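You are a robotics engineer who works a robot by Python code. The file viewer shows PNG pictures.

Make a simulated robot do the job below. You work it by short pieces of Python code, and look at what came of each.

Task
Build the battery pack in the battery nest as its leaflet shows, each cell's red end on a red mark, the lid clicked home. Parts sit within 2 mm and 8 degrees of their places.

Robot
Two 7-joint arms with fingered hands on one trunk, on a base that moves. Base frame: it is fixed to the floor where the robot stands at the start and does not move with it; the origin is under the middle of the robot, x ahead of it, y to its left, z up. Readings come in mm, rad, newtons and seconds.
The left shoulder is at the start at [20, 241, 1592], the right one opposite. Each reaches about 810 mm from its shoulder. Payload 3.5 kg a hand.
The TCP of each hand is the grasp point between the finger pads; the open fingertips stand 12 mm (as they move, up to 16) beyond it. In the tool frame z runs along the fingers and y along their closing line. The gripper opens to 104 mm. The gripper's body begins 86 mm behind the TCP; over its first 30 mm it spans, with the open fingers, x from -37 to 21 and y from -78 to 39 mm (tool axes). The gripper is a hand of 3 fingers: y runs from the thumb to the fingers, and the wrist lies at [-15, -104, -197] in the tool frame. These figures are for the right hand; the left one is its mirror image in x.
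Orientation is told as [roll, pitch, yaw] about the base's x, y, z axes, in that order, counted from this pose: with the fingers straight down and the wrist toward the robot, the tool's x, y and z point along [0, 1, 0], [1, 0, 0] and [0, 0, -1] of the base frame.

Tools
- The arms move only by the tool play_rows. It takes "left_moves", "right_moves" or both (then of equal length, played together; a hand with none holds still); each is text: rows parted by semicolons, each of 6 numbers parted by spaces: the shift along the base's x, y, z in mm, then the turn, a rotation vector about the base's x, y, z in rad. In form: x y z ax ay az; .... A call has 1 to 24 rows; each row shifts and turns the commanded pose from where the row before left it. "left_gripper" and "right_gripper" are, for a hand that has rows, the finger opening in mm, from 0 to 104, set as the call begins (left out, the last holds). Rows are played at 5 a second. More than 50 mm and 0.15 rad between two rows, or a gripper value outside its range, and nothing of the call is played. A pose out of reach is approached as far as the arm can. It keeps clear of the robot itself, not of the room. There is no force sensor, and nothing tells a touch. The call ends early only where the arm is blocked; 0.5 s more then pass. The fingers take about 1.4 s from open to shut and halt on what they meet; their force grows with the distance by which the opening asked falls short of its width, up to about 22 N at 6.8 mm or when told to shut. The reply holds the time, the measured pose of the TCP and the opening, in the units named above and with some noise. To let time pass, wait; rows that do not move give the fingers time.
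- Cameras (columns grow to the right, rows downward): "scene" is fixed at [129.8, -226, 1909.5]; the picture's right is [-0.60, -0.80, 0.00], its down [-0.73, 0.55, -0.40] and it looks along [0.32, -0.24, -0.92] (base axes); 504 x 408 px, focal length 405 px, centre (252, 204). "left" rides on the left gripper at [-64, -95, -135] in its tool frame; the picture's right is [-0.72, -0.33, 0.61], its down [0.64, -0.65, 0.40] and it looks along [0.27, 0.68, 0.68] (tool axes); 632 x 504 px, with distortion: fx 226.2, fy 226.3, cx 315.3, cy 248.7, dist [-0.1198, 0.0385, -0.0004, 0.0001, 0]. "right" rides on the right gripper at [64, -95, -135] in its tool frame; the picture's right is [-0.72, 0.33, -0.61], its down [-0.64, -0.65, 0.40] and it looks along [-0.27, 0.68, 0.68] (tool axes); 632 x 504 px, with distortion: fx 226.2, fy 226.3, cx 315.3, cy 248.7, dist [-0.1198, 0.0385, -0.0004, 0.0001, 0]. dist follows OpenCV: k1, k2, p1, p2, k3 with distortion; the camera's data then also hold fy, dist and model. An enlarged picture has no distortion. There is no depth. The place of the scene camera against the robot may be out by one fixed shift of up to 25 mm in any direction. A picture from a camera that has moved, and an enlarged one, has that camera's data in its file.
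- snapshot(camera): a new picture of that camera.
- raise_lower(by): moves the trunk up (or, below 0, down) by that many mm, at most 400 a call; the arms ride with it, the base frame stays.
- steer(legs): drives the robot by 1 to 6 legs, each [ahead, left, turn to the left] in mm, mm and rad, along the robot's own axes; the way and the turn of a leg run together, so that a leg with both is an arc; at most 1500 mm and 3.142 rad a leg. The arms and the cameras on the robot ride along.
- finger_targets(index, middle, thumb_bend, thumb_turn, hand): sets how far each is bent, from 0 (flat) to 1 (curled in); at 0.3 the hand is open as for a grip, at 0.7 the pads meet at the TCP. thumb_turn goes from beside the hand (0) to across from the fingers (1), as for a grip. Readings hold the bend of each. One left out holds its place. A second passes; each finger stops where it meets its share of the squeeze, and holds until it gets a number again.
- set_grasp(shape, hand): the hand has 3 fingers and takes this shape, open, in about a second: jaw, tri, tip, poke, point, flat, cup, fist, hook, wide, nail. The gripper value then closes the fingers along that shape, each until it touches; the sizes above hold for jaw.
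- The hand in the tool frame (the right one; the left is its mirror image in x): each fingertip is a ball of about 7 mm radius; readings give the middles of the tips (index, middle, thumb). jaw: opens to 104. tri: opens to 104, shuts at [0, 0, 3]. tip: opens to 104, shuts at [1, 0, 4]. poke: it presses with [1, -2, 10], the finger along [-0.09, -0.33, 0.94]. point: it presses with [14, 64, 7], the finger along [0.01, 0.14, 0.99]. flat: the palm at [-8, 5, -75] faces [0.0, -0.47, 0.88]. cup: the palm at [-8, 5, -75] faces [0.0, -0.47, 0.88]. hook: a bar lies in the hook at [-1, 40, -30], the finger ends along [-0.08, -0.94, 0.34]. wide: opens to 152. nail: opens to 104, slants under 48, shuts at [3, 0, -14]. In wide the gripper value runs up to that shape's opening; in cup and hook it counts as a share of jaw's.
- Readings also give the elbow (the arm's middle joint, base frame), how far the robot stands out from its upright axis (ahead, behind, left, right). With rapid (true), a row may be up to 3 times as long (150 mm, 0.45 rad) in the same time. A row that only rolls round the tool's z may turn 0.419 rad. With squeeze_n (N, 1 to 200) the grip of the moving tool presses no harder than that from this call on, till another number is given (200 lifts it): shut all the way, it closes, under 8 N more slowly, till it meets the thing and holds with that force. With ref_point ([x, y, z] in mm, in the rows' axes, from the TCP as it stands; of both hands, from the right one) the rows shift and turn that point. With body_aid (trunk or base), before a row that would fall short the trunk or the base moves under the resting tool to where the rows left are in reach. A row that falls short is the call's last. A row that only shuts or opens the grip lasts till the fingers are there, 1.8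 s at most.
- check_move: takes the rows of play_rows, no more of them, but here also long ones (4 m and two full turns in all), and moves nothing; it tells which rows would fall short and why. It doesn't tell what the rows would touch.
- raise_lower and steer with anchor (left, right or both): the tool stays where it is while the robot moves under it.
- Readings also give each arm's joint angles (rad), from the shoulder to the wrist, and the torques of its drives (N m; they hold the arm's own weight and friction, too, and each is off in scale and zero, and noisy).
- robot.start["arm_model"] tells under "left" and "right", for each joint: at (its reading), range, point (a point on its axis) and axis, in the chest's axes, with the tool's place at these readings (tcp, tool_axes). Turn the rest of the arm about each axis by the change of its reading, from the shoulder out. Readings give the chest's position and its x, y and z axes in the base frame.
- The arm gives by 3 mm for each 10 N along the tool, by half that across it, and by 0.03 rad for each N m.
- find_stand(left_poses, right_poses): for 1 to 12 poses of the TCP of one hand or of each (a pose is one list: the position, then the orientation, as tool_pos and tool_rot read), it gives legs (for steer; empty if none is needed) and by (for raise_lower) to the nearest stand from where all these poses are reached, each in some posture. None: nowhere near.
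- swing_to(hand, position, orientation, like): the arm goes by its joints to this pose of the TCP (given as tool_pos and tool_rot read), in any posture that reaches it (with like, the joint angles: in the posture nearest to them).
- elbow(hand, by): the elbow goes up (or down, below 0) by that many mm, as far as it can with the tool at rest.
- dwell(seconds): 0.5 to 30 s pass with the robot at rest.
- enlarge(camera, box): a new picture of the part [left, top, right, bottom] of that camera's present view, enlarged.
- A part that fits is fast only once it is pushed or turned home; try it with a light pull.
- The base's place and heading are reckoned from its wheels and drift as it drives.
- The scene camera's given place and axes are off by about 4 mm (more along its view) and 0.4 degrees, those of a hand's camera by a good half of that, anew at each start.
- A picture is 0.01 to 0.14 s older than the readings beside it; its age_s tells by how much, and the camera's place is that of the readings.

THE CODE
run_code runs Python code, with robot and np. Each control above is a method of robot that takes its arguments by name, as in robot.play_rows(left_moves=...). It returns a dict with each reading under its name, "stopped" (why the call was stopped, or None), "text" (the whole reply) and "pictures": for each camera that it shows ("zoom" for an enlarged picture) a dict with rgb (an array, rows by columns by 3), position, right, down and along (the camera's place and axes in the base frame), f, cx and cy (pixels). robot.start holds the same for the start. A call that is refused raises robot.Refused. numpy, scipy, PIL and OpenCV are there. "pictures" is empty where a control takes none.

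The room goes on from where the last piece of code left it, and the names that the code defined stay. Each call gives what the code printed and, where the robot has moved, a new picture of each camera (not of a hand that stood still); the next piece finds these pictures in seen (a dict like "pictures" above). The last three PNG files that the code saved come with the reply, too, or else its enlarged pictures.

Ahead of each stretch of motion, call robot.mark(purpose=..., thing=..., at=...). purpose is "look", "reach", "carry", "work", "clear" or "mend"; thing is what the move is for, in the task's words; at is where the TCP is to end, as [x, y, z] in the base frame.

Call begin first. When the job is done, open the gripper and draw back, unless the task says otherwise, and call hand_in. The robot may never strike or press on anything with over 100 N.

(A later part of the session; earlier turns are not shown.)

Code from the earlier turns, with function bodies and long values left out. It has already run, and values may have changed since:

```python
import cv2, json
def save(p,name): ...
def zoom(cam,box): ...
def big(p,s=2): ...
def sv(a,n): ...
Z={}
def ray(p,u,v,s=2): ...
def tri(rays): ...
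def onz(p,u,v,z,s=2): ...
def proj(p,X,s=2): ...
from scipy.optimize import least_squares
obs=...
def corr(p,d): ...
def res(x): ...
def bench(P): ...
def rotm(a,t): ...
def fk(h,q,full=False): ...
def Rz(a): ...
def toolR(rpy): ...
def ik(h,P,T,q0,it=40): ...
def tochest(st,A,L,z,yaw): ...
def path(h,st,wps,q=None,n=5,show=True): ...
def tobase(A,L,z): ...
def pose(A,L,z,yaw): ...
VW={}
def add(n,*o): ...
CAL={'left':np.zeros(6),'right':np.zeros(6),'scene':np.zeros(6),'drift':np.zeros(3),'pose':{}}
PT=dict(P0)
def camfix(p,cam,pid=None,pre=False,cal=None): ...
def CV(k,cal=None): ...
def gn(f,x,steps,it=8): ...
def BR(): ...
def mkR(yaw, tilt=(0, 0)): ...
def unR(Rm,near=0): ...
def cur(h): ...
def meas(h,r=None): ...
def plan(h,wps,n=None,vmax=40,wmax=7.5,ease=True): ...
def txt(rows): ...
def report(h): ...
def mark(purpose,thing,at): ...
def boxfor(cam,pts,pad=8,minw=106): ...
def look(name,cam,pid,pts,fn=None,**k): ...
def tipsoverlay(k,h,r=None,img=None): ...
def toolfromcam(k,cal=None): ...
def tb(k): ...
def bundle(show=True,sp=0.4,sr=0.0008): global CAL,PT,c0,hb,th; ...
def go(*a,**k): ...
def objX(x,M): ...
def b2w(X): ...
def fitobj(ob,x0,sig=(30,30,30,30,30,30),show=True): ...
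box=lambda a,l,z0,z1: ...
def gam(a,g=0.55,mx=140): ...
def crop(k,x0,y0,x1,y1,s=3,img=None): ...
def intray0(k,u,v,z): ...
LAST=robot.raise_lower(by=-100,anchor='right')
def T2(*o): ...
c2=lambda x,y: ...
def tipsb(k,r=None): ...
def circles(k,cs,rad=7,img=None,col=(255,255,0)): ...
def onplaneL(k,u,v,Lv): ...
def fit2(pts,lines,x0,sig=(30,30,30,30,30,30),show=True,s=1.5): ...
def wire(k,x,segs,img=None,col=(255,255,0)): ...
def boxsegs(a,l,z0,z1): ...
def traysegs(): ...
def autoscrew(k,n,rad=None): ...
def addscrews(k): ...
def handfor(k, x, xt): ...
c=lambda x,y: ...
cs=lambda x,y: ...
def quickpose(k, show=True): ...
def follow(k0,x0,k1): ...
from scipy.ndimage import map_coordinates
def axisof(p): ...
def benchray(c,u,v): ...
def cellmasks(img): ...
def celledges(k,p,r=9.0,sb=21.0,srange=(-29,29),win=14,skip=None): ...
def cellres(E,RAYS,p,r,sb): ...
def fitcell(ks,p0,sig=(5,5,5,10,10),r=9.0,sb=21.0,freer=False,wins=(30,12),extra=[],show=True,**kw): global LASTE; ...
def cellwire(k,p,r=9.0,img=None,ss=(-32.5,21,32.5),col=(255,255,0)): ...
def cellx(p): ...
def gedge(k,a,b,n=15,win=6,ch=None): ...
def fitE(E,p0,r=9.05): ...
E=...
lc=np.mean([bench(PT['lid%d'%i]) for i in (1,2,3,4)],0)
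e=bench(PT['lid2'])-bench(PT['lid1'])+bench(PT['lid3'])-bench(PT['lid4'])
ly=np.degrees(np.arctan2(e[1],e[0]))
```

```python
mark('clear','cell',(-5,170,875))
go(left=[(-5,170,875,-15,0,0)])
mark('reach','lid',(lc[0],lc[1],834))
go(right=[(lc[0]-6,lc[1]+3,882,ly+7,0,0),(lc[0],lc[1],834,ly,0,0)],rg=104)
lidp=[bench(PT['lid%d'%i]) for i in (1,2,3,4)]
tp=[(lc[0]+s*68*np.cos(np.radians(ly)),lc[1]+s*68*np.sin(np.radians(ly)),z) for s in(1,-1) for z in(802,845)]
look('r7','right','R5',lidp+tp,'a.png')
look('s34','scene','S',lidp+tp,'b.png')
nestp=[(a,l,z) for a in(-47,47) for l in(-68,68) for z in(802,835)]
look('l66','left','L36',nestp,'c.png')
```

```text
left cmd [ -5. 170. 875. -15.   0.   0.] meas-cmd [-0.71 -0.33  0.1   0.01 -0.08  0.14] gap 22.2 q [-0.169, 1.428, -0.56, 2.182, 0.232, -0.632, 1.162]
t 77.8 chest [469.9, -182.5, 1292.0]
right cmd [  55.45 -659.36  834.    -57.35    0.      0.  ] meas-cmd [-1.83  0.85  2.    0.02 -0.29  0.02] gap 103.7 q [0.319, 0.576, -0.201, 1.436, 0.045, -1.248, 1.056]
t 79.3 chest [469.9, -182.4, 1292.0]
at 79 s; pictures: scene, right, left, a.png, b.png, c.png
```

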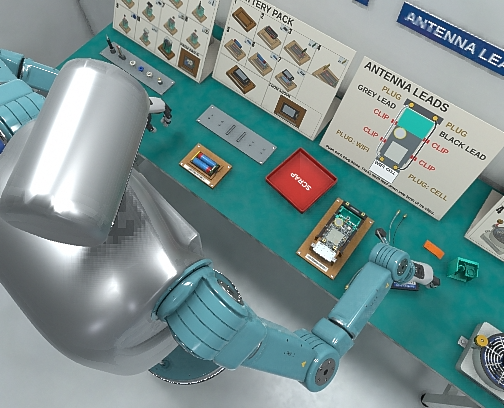

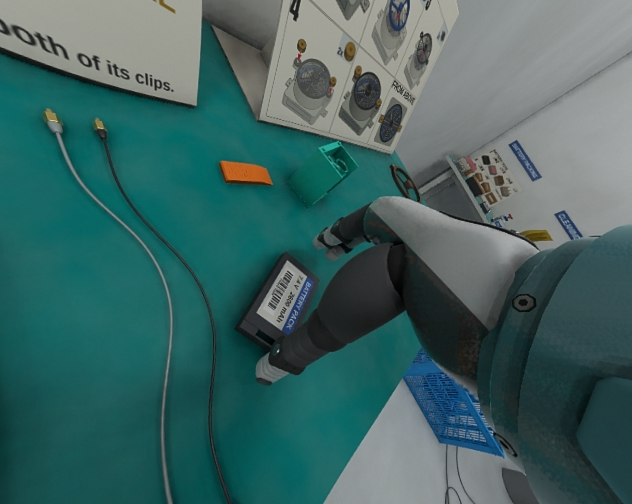

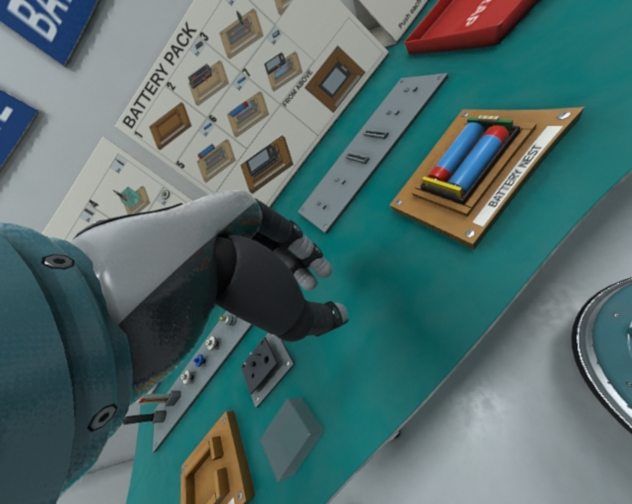

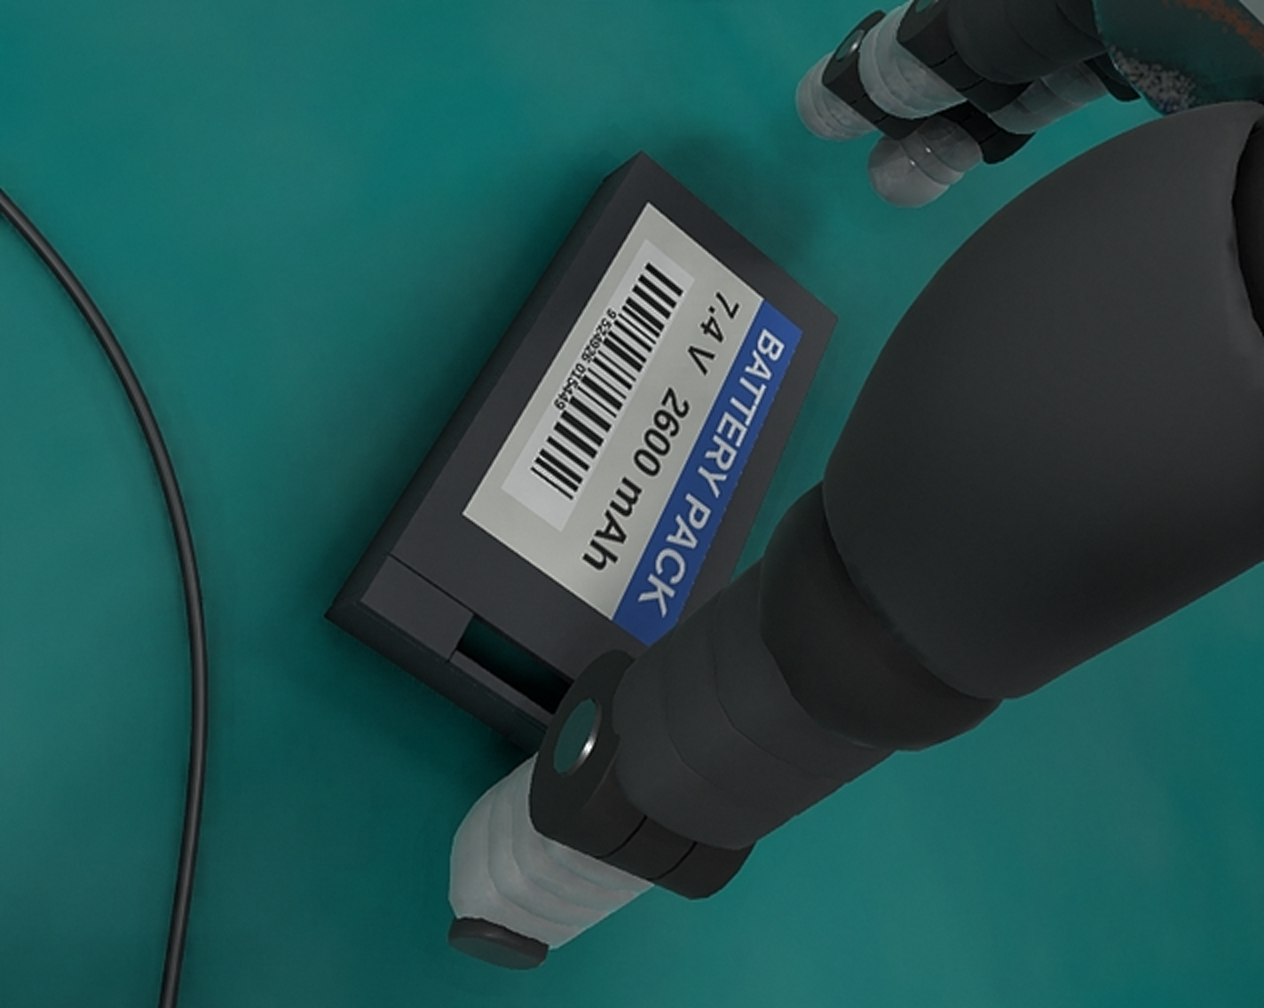

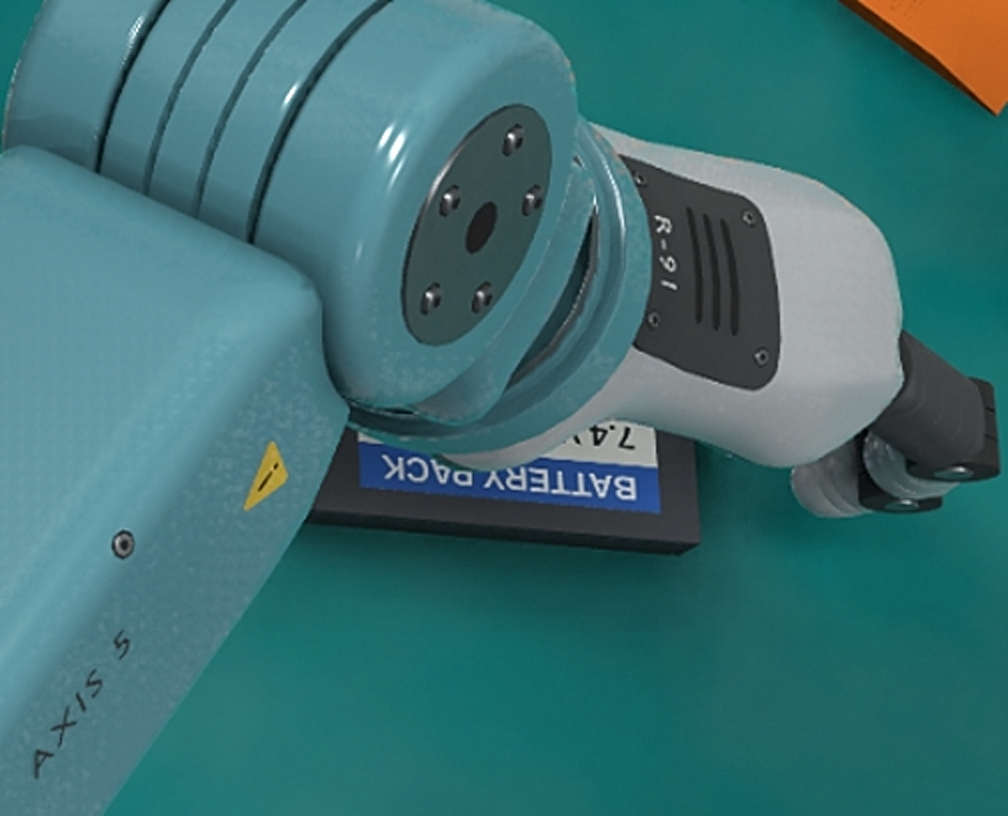

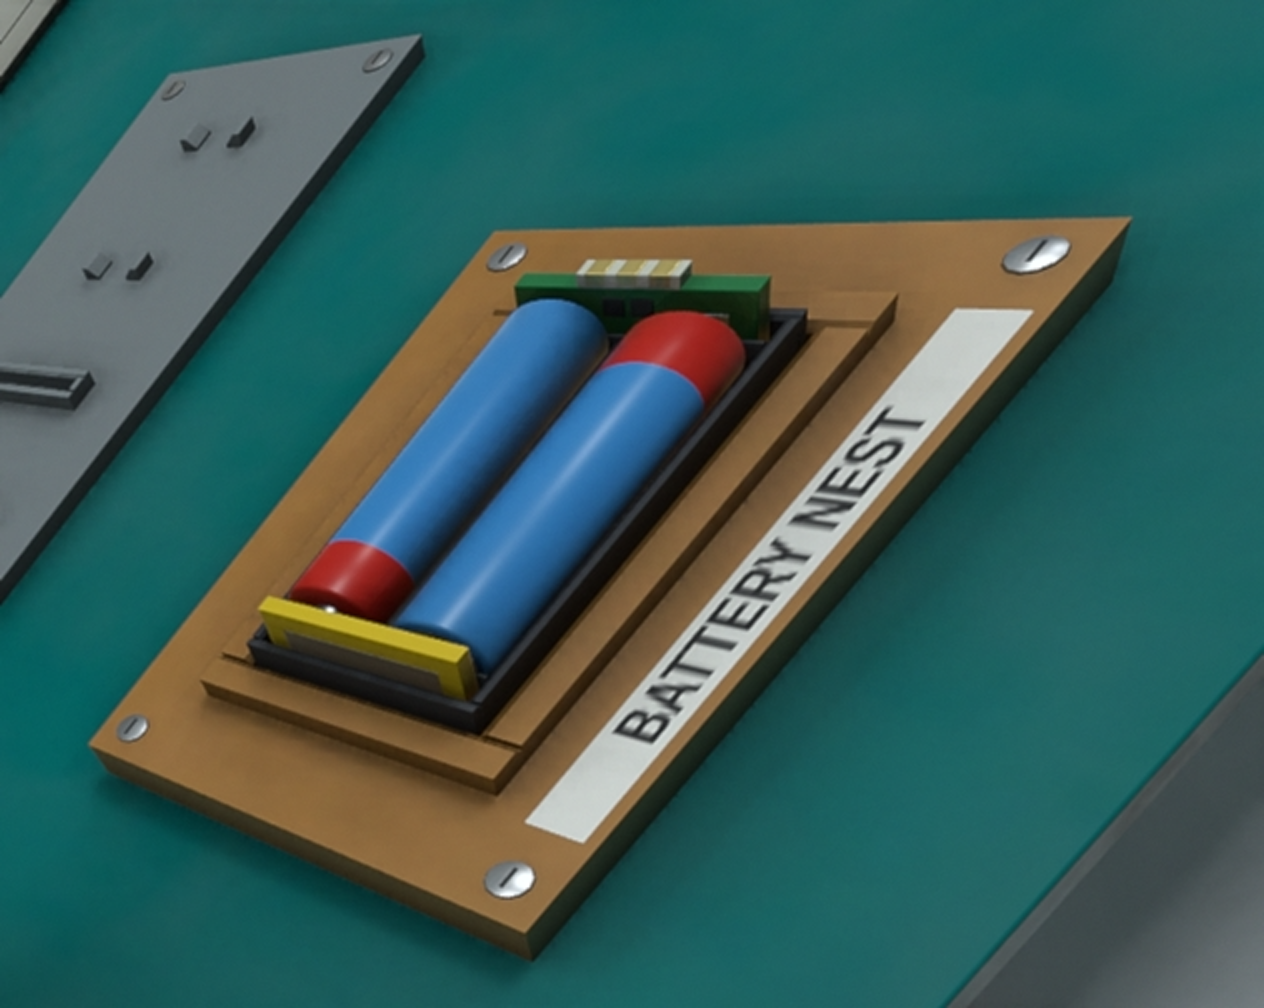

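```python
for n,uv in dict(lab1=(462,514),lab2=(649,202),lab3=(804,332),lid1=(360,601),lid2=(641,151),lid3=(838,318),lidb1=(323,617)).items(): add(n,('r7',)+uv)
for n,uv in dict(lab3=(660,513),lab4=(359,487),lid3=(701,543)).items(): add(n,('s34',)+uv)
print(addscrews('l66'))
bundle(show=False,sp=0.7,sr=0.001)
print(CAL['right'],CAL['pose']['R5'],tb('r7'),tipsb('r7'),LAST['right_fingertips'])
for k in('r7','s34'):
    print(k,[(n,(proj(CV(k),PT[n])[0]-[u,v]).round(1).tolist()) for n in obs for kk,u,v in obs[n] if kk==k])
im=circles('r7',tipsb('r7')); sv(im,'a.png'); sv(crop('r7',760,0,1060,240,4,im),'b.png'); sv(crop('s34',700,340,1000,580,4,circles('s34',tipsb('r7'))),'c.png')
```

```text
['ns_fl', 'ns_fr', 'ns_nr', 'ns_nl']
[ 3.46 -0.52  0.18  0.    0.   -0.  ] [-1.01 -0.07 -0.24  0.    0.    0.  ] [  54.13 -659.43  836.49  -57.51   -0.41    0.04] [[  90.96 -705.95  833.41]
 [  76.94 -715.59  832.19]
 [  22.72 -609.75  833.55]] [[6.1, 59.0, 3.4], [-10.9, 59.6, 4.7], [0.2, -58.8, 2.6]]
r7 [('lab1', [0.4, 0.1]), ('lab2', [-0.2, 0.0]), ('lab3', [-1.0, 0.3]), ('lid1', [-0.2, -0.2]), ('lid2', [0.1, -0.6]), ('lid3', [-0.3, 0.2]), ('lidb1', [1.2, 0.2])]
s34 [('lab3', [1.2, 1.8]), ('lab4', [2.4, 1.4]), ('lid3', [0.5, 2.5])]
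at 79 s; pictures: a.png, b.png, c.png
```

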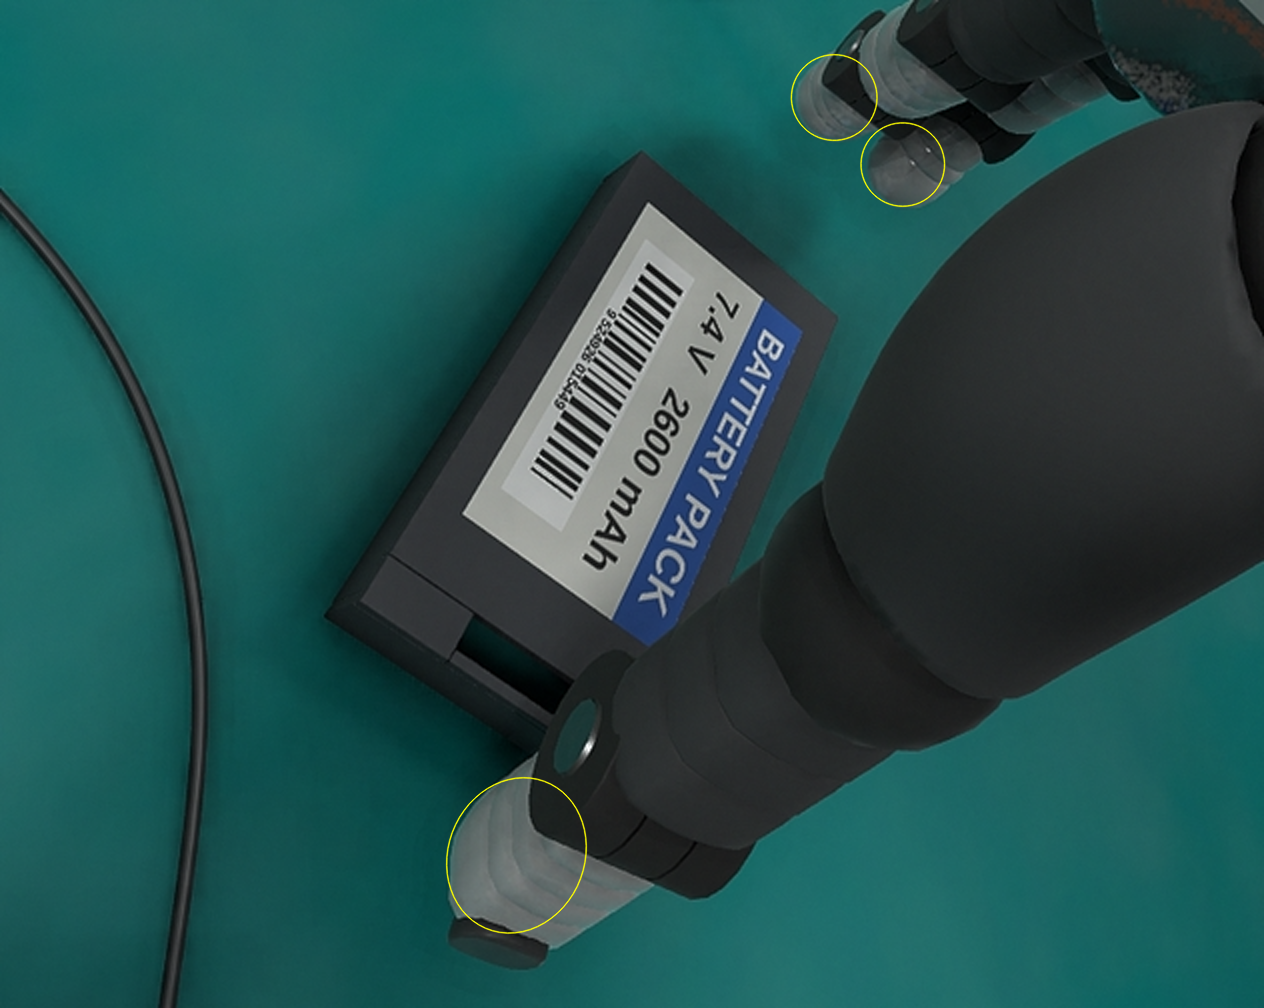

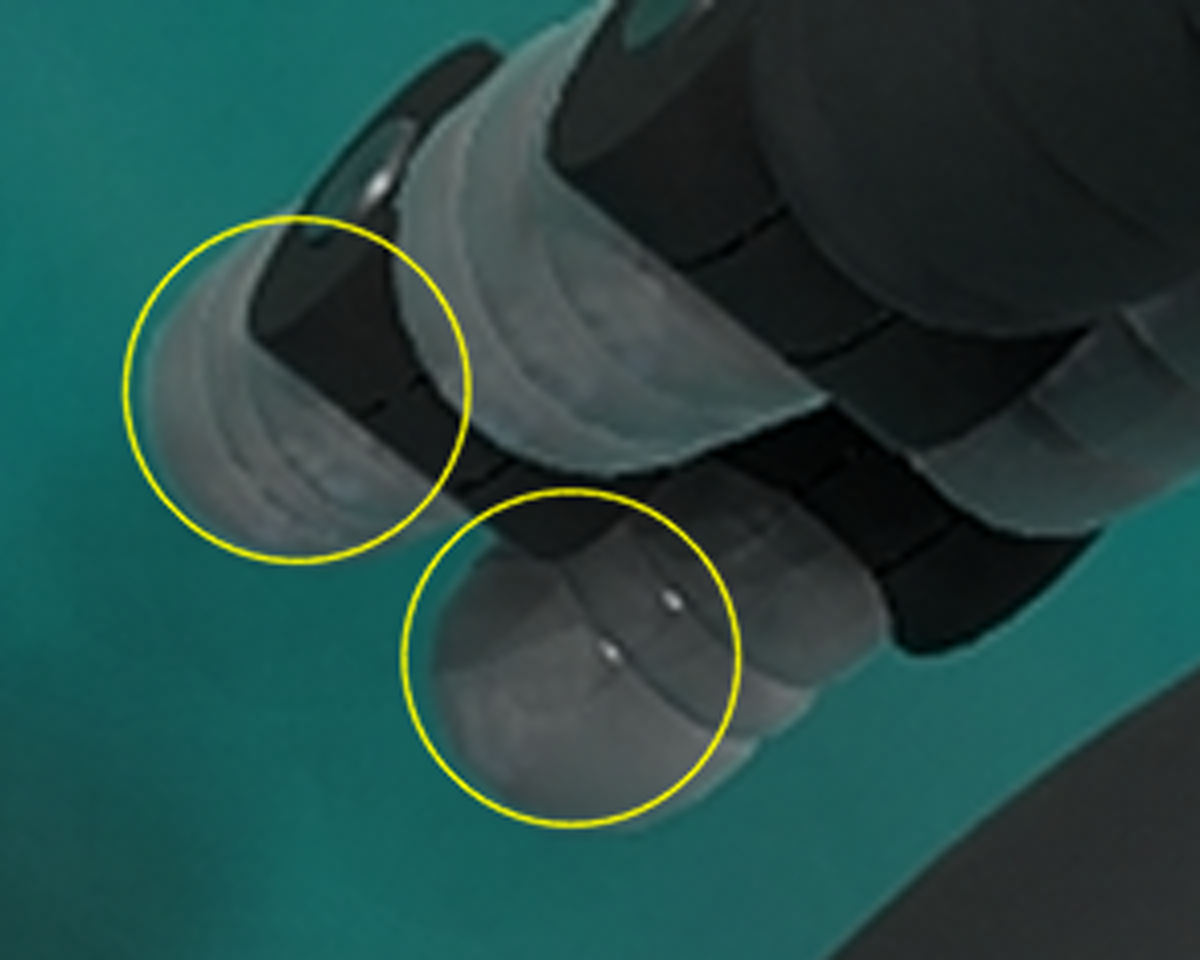

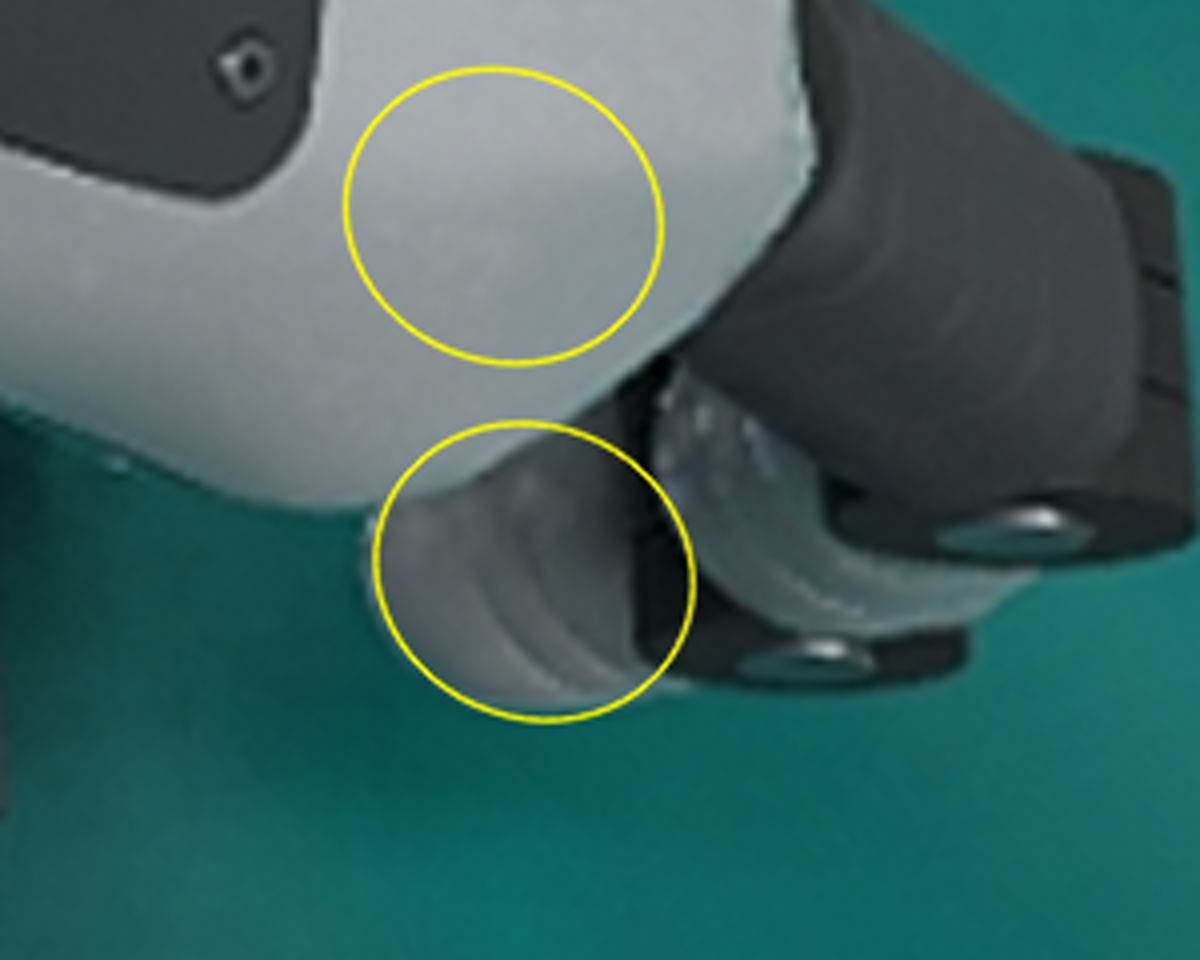

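```python
mark('reach','lid',(lc[0],lc[1],813.3))
go(right=[(57.1,-660.0,811.4,-57.3,-0.35,-0.25)],rg=94,n=3)
look('r8','right','R6',lidp+tp,'a.png')
LM={n:None for n in('lab1','lab2','lab3','lab4','lid1','lid2','lid3','lid4','lidb1','lidb4')}
xl0=np.r_[lc[0],lc[1],lc[2],ly+90,0,0]   # lid frame: x across, y along (window at +y), origin top centre
Rl=Rz(np.radians(xl0[3]))
for n in LM: LM[n]=(bench(PT[n])-xl0[:3])@Rl
print({n:v.round(2).tolist() for n,v in LM.items()})
print({n:proj(CV('r8'),PT[n])[0].round(0).tolist() for n in LM}); print(tb('r8'),tipsb('r8'))
```

```text
right cmd [  57.1  -660.    811.4   -57.3    -0.35   -0.25] meas-cmd [-0.65 -1.55  2.7  -0.24 -0.29  0.18] gap 92.2 q [0.328, 0.546, -0.216, 1.347, 0.009, -1.169, 1.072]
t 80.5 chest [469.9, -182.5, 1292.0]
{'lab1': [17.07, 25.29, 0.81], 'lab2': [17.03, -32.77, 0.81], 'lab3': [-16.91, -32.66, 0.8], 'lab4': [-16.95, 25.3, 0.82], 'lid1': [22.28, 40.72, 0.27], 'lid2': [22.38, -40.26, 0.3], 'lid3': [-22.13, -40.24, 0.28], 'lid4': [-22.11, 40.85, 0.27], 'lidb1': [22.26, 40.91, -10.85], 'lidb4': [-22.21, 40.84, -10.84]}
{'lab1': [475.0, 505.0], 'lab2': [639.0, 202.0], 'lab3': [787.0, 332.0], 'lab4': [670.0, 649.0], 'lid1': [378.0, 591.0], 'lid2': [630.0, 153.0], 'lid3': [818.0, 319.0], 'lid4': [655.0, 785.0], 'lidb1': [338.0, 609.0], 'lidb4': [606.0, 791.0]}
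[  55.89 -659.84  813.36  -57.66   -0.68   -0.09] [[  89.75 -702.14  809.51]
 [  75.44 -711.32  809.69]
 [  26.36 -613.61  809.77]]
at 80 s; pictures: scene, right, a.png
```

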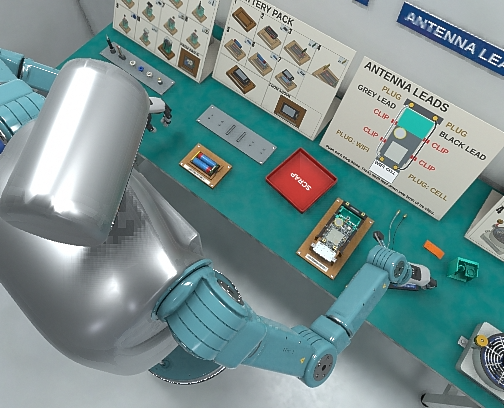

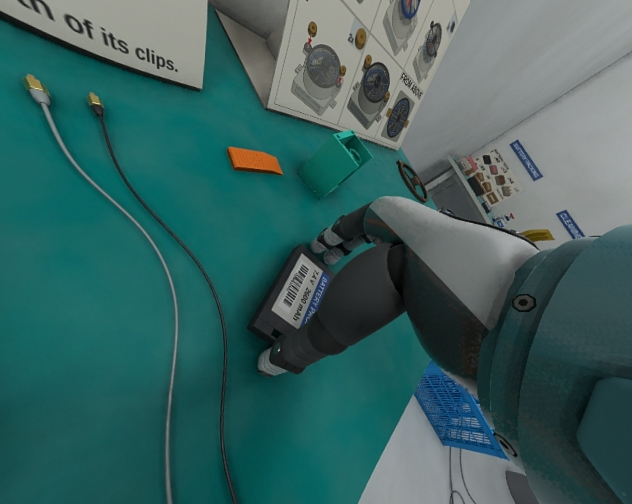

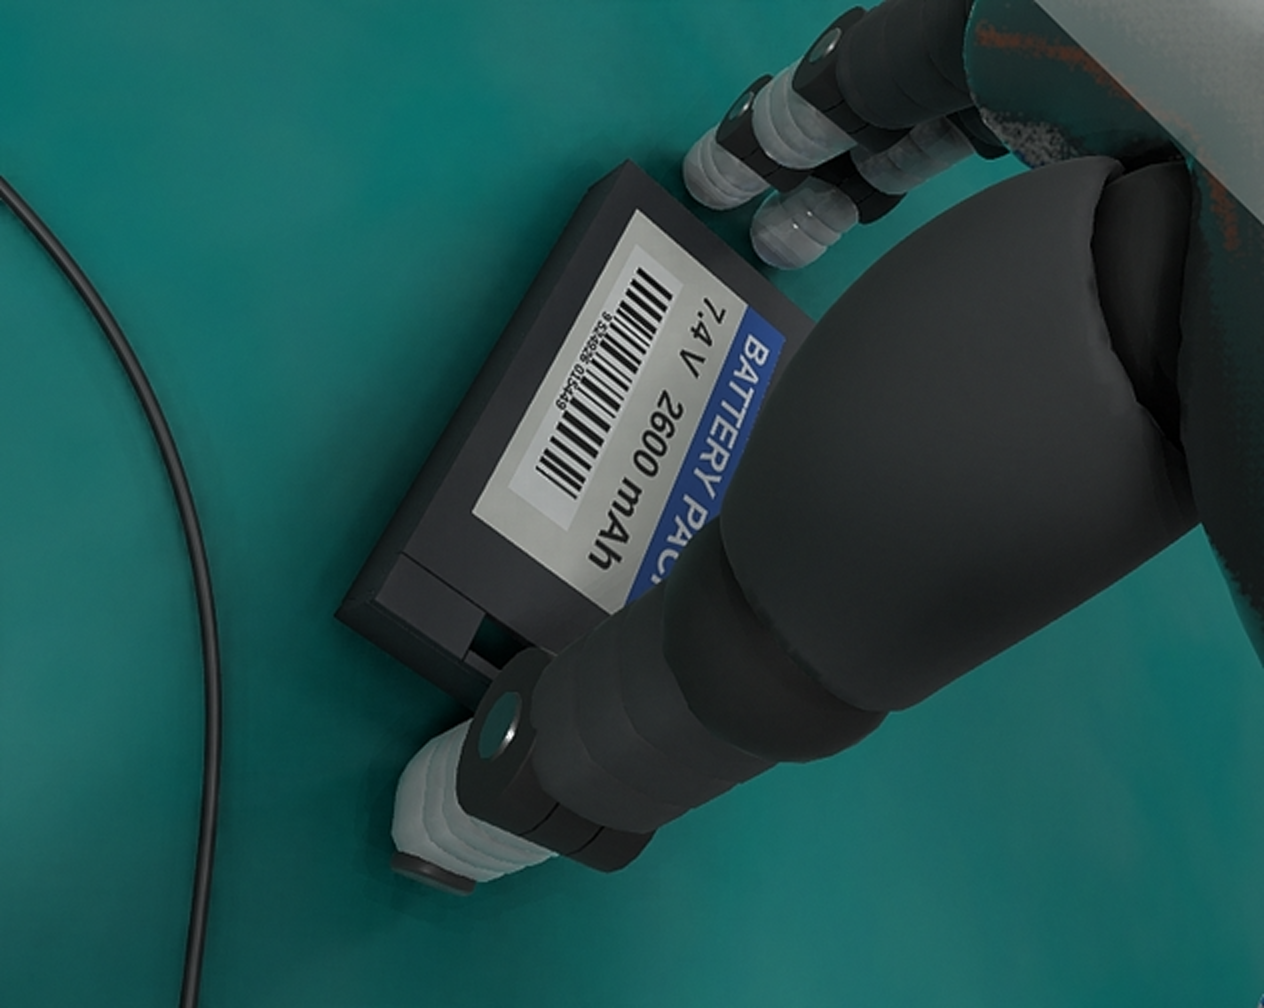

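```python
for n,uv in dict(lab1=(471,512),lab2=(637,209),lid1=(374,597),lid2=(628,159),lidb1=(333,616)).items(): add(n,('r8',)+uv)
quickpose('r8'); print(tipsb('r8'), (tipsb('r8')-xl0[:3])@Rl, LAST['right_fingertips'], meas('right'))
sv(circles('r8',tipsb('r8')),'a.png')
```

```text
cam corr [-0.23 -0.56  0.72 -0.15  0.21  0.81] res 1.1 tool [  56.46 -660.26  814.11  -57.61   -0.69   -0.09]
[[  90.35 -702.53  810.27]
 [  76.05 -711.72  810.46]
 [  26.9  -614.05  810.51]] [[  6.1  -55.18  -2.53]
 [-10.9  -55.2   -2.35]
 [  0.4   53.56  -2.3 ]] [[6.0, 53.8, 4.4], [-11.0, 53.9, 4.3], [-0.2, -54.9, 3.0]] [  56.45 -661.55  814.1   -57.54   -0.64   -0.07]
at 80 s; pictures: a.png
```

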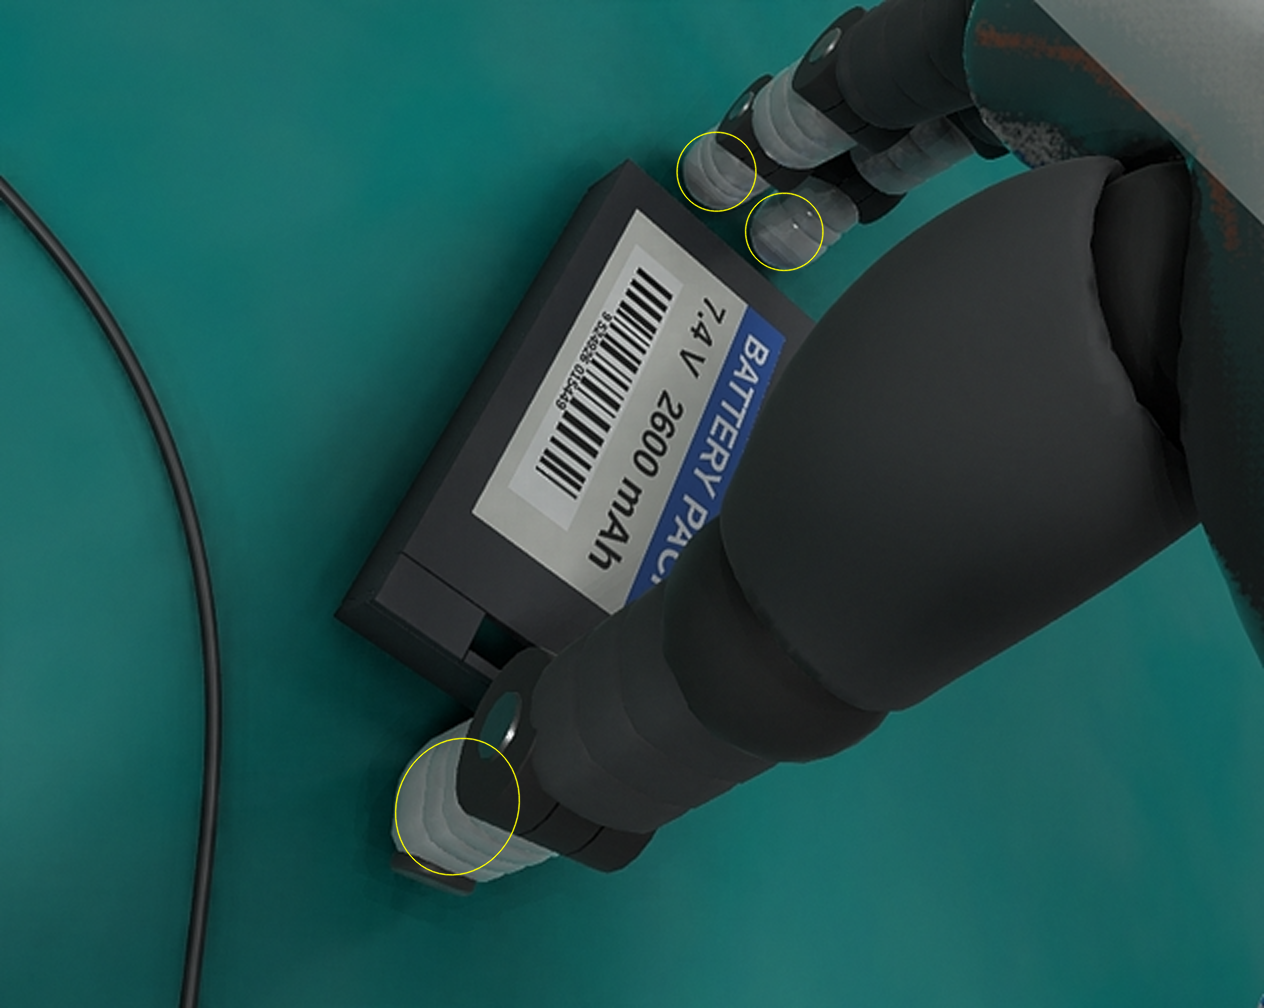

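```python
mark('reach','lid',(lc[0],lc[1],813.3))
go(right=[cur('right')],rg=0,sq=9)
print(LAST['right_fingertips'])
if 74<LAST['right_finger_gap']<84:
    mark('carry','lid',(0,0,835))
    c=cur('right'); c[2]+=30
    go(right=[c],n=3)
print(LAST['right_fingertips'])
t=meas('right'); lp=[np.r_[p[:2],z] for p in lidp+tp for z in(t[2]-12,t[2]+5)]
look('r9','right','R7',lp,'a.png')
look('s35','scene','S',lp,'b.png')
```

```text
right cmd [  57.1  -660.    811.4   -57.3    -0.35   -0.25] meas-cmd [-0.62 -1.45  2.5  -0.24 -0.29  0.18] gap 76.8 q [0.328, 0.546, -0.216, 1.347, 0.007, -1.168, 1.072]
t 81.6 chest [469.9, -182.5, 1292.0]
[[5.6, 45.8, 4.2], [-11.2, 47.5, 3.0], [0.2, -46.0, 3.6]]
right cmd [  57.1  -660.    841.4   -57.3    -0.35   -0.25] meas-cmd [-0.77  0.06  0.7  -0.24 -0.29  0.18] gap 78.5 q [0.325, 0.574, -0.192, 1.449, 0.038, -1.26, 1.047]
t 82.8 chest [469.9, -182.6, 1292.0]
[[5.6, 45.8, 4.2], [-10.9, 45.9, 3.5], [0.2, -46.0, 3.6]]
at 83 s; pictures: scene, right, a.png, b.png
```

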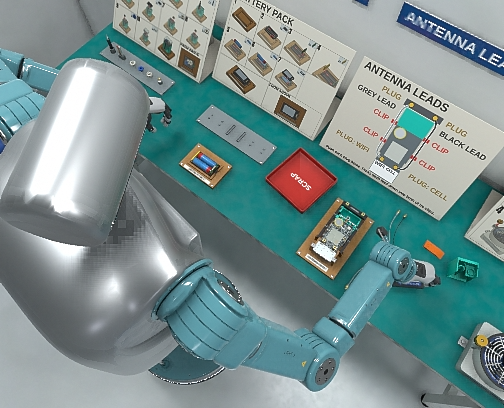

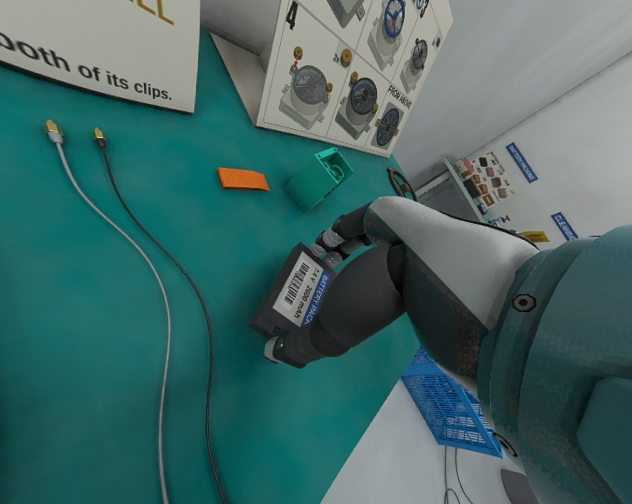

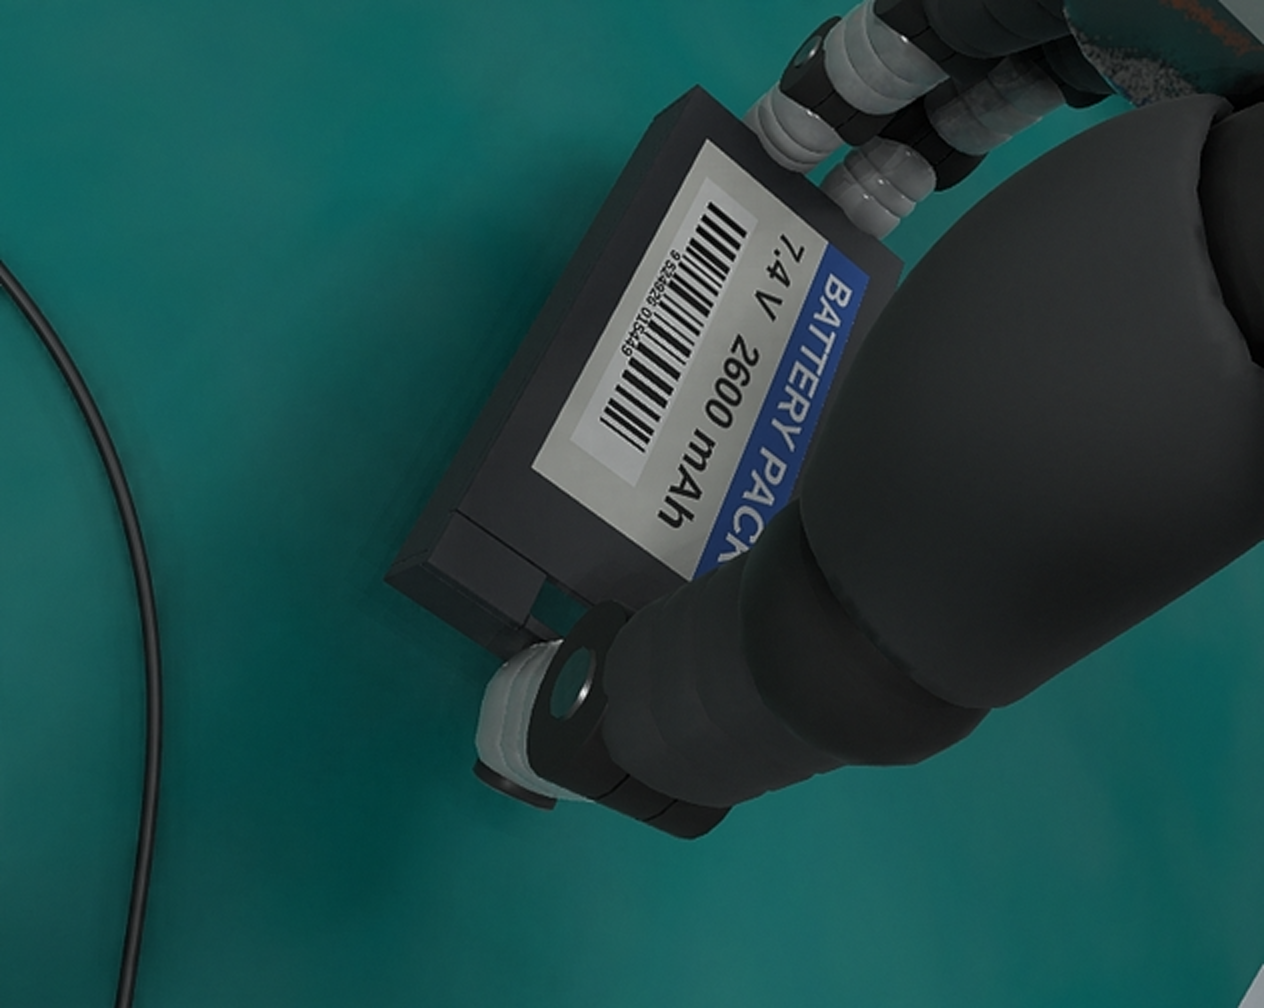

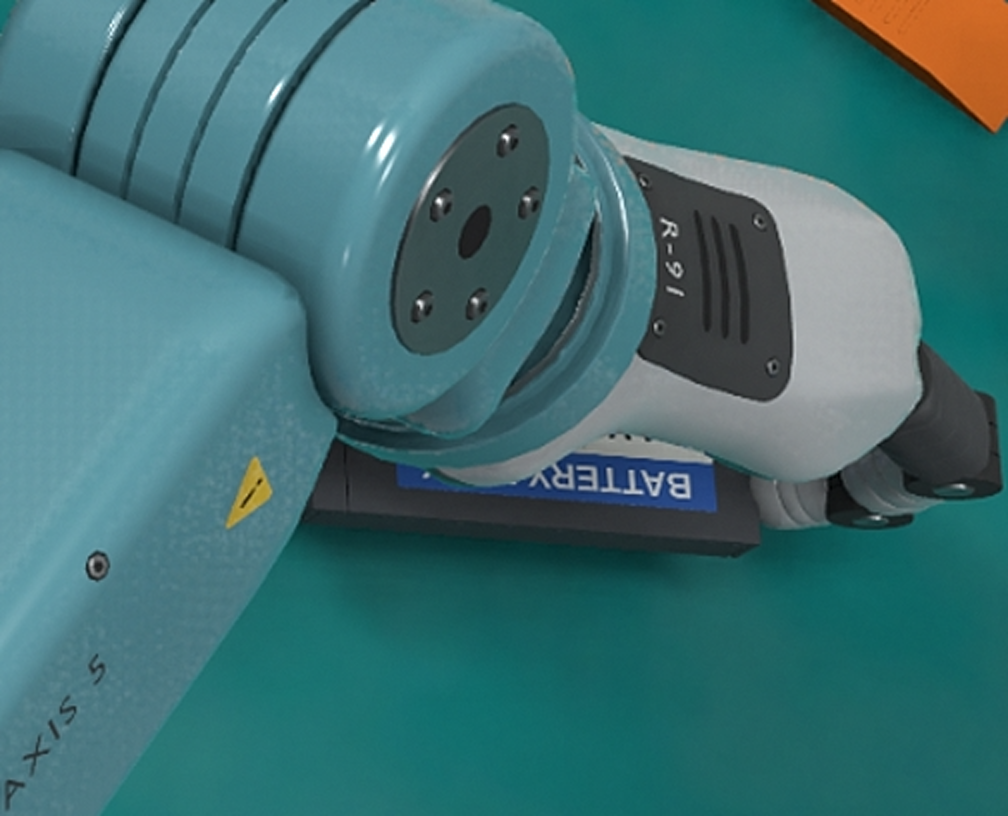

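```python
LM={'lab1':(17,25.0,.53),'lab2':(17,-33.0,.53),'lab3':(-17,-33.0,.53),'lab4':(-17,25.0,.53)}
for i,(sx,sy) in zip((1,2,3,4),((1,1),(1,-1),(-1,-1),(-1,1))):
    LM['lid%d'%i]=(22.25*sx,40.5*sy,0); LM['lidb%d'%i]=(22.25*sx,40.5*sy,-11.1)
def LP(k,**d): return [(k,LM[n],u,v) for n,(u,v) in d.items()]
lidsegs=[(LM[a+'%d'%i],LM[a+'%d'%(i%4+1)]) for a in('lab','lid','lidb') for i in(1,2,3,4)]+[(LM['lid%d'%i],LM['lidb%d'%i]) for i in(1,2,3,4)]
x9=fit2(LP('r9',lab1=(531,467),lab2=(707,139),lid2=(698,84),lid1=(428,558),lidb1=(383,580),lid3=(904,264),lab3=(869,273),lidb2=(656,118))+LP('s35',lab3=(717,513),lab4=(396,488),lid3=(759,545)),[],xl0+[0,0,29,0,0,0])
print(tb('r9'),(tipsb('r9')-x9[:3])@Rz(np.radians(x9[3])))
sv(wire('r9',x9,lidsegs),'a.png')
xt=np.array([0,0,858,180,0,0.]); print(handfor('r9',x9,xt))
path=[(57,-655,885,-50,0,0),(40,-560,925,-25,0,0),(15,-330,935,30,0,0),(0,-90,915,78,0,0),(0,-5,880,90,0,0),(0,0,858,90,0,0)]
go(right=path,check=True,vmax=48,wmax=8.3)
```

```text
pose [  55.24 -660.43  843.14   33.11   -0.37    1.81] sd [0.07 0.16 0.26 0.1  0.24 0.34] 
 res [0.5, -2.4, -1.5, -2.8, -3.5, -0.9, -1.5, 1.1, 2.0, -0.0, 2.0, -3.4, 3.2, 1.1, -1.3, -2.4, -4.2, 3.2, -1.1, 1.5, -3.3, 3.6]
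[  55.04 -660.52  842.56  -57.53   -0.63   -0.12] [[  4.85 -45.87  -4.33]
 [-11.65 -45.78  -3.56]
 [  0.48  45.99  -4.66]]
[  0.2   -0.02 857.41  89.35   1.27   1.47]
23 rows every row is in reach
right fingertips at the last pose, as now bent (base frame): [[754.0, -458.0, 855.0], [759.0, -474.0, 855.0], [668.0, -491.0, 856.0]]
at 83 s; pictures: scene, a.png
```

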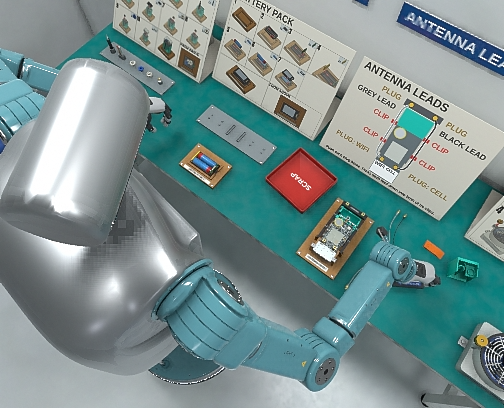

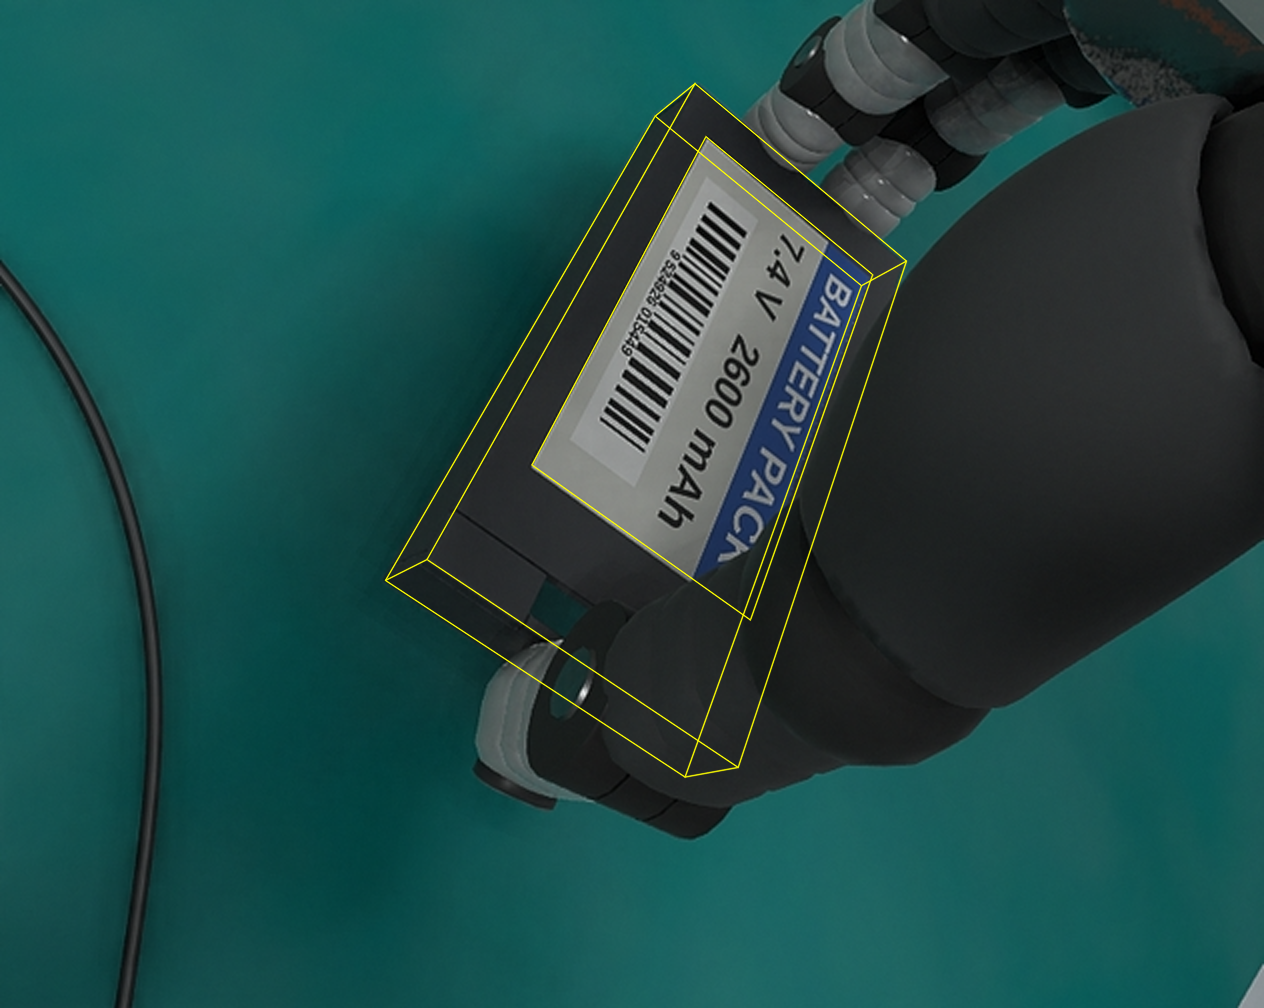

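```python
x9=fit2(LP('r9',lab1=(531,467),lab2=(707,139),lid2=(698,84),lid1=(428,558),lidb1=(383,580),lid3=(904,264),lab3=(869,273),lidb2=(656,118)),[],x9)
xt=np.array([0,0,852.5,180,0,0.]); h=handfor('r9',x9,xt); print(h)
h[2]-=1.2
path=[(57,-650,885,-50,0,0),(42,-555,920,-26,0,0),(18,-330,928,28,0.3,0.3),(2,-90,908,77,h[4],h[5]),(h[0],h[1]-5,876,h[3],h[4],h[5]),tuple(h)]
mark('carry','lid',h[:3])
go(right=path,vmax=48,wmax=8.3)
print(LAST['right_fingertips'])
np2=[(a,l,z) for a in(-47,47) for l in(-68,68) for z in(808,850)]
look('r10','right','R8',np2,'a.png')
look('l67','left','L36',np2,'b.png')
look('s36','scene','S',np2,'c.png')
```

```text
pose [  55.08 -661.02  841.98   33.04   -0.34    0.86] sd [0.08 0.48 0.72 0.13 0.42 0.42] 
 res [0.3, -1.2, -0.5, -0.9, -1.9, 0.8, -1.3, 1.6, 1.9, -1.2, 0.0, -0.8, 1.4, 3.7, -0.1, -1.9]
[ -0.23  -0.45 853.08  89.42   0.78   0.66]
right cmd [ -0.23  -0.45 851.88  89.42   0.78   0.66] meas-cmd [-0.83 -0.01  1.72 -0.11  0.21 -0.1 ] gap 77.1 q [0.876, -0.15, -1.335, 1.084, 1.14, -0.93, -0.649]
t 87.9 chest [469.9, -184.3, 1293.0]
[[5.6, 45.8, 4.2], [-10.9, 45.9, 3.5], [0.0, -45.3, 3.1]]
at 88 s; pictures: scene, right, a.png, b.png, c.png
```

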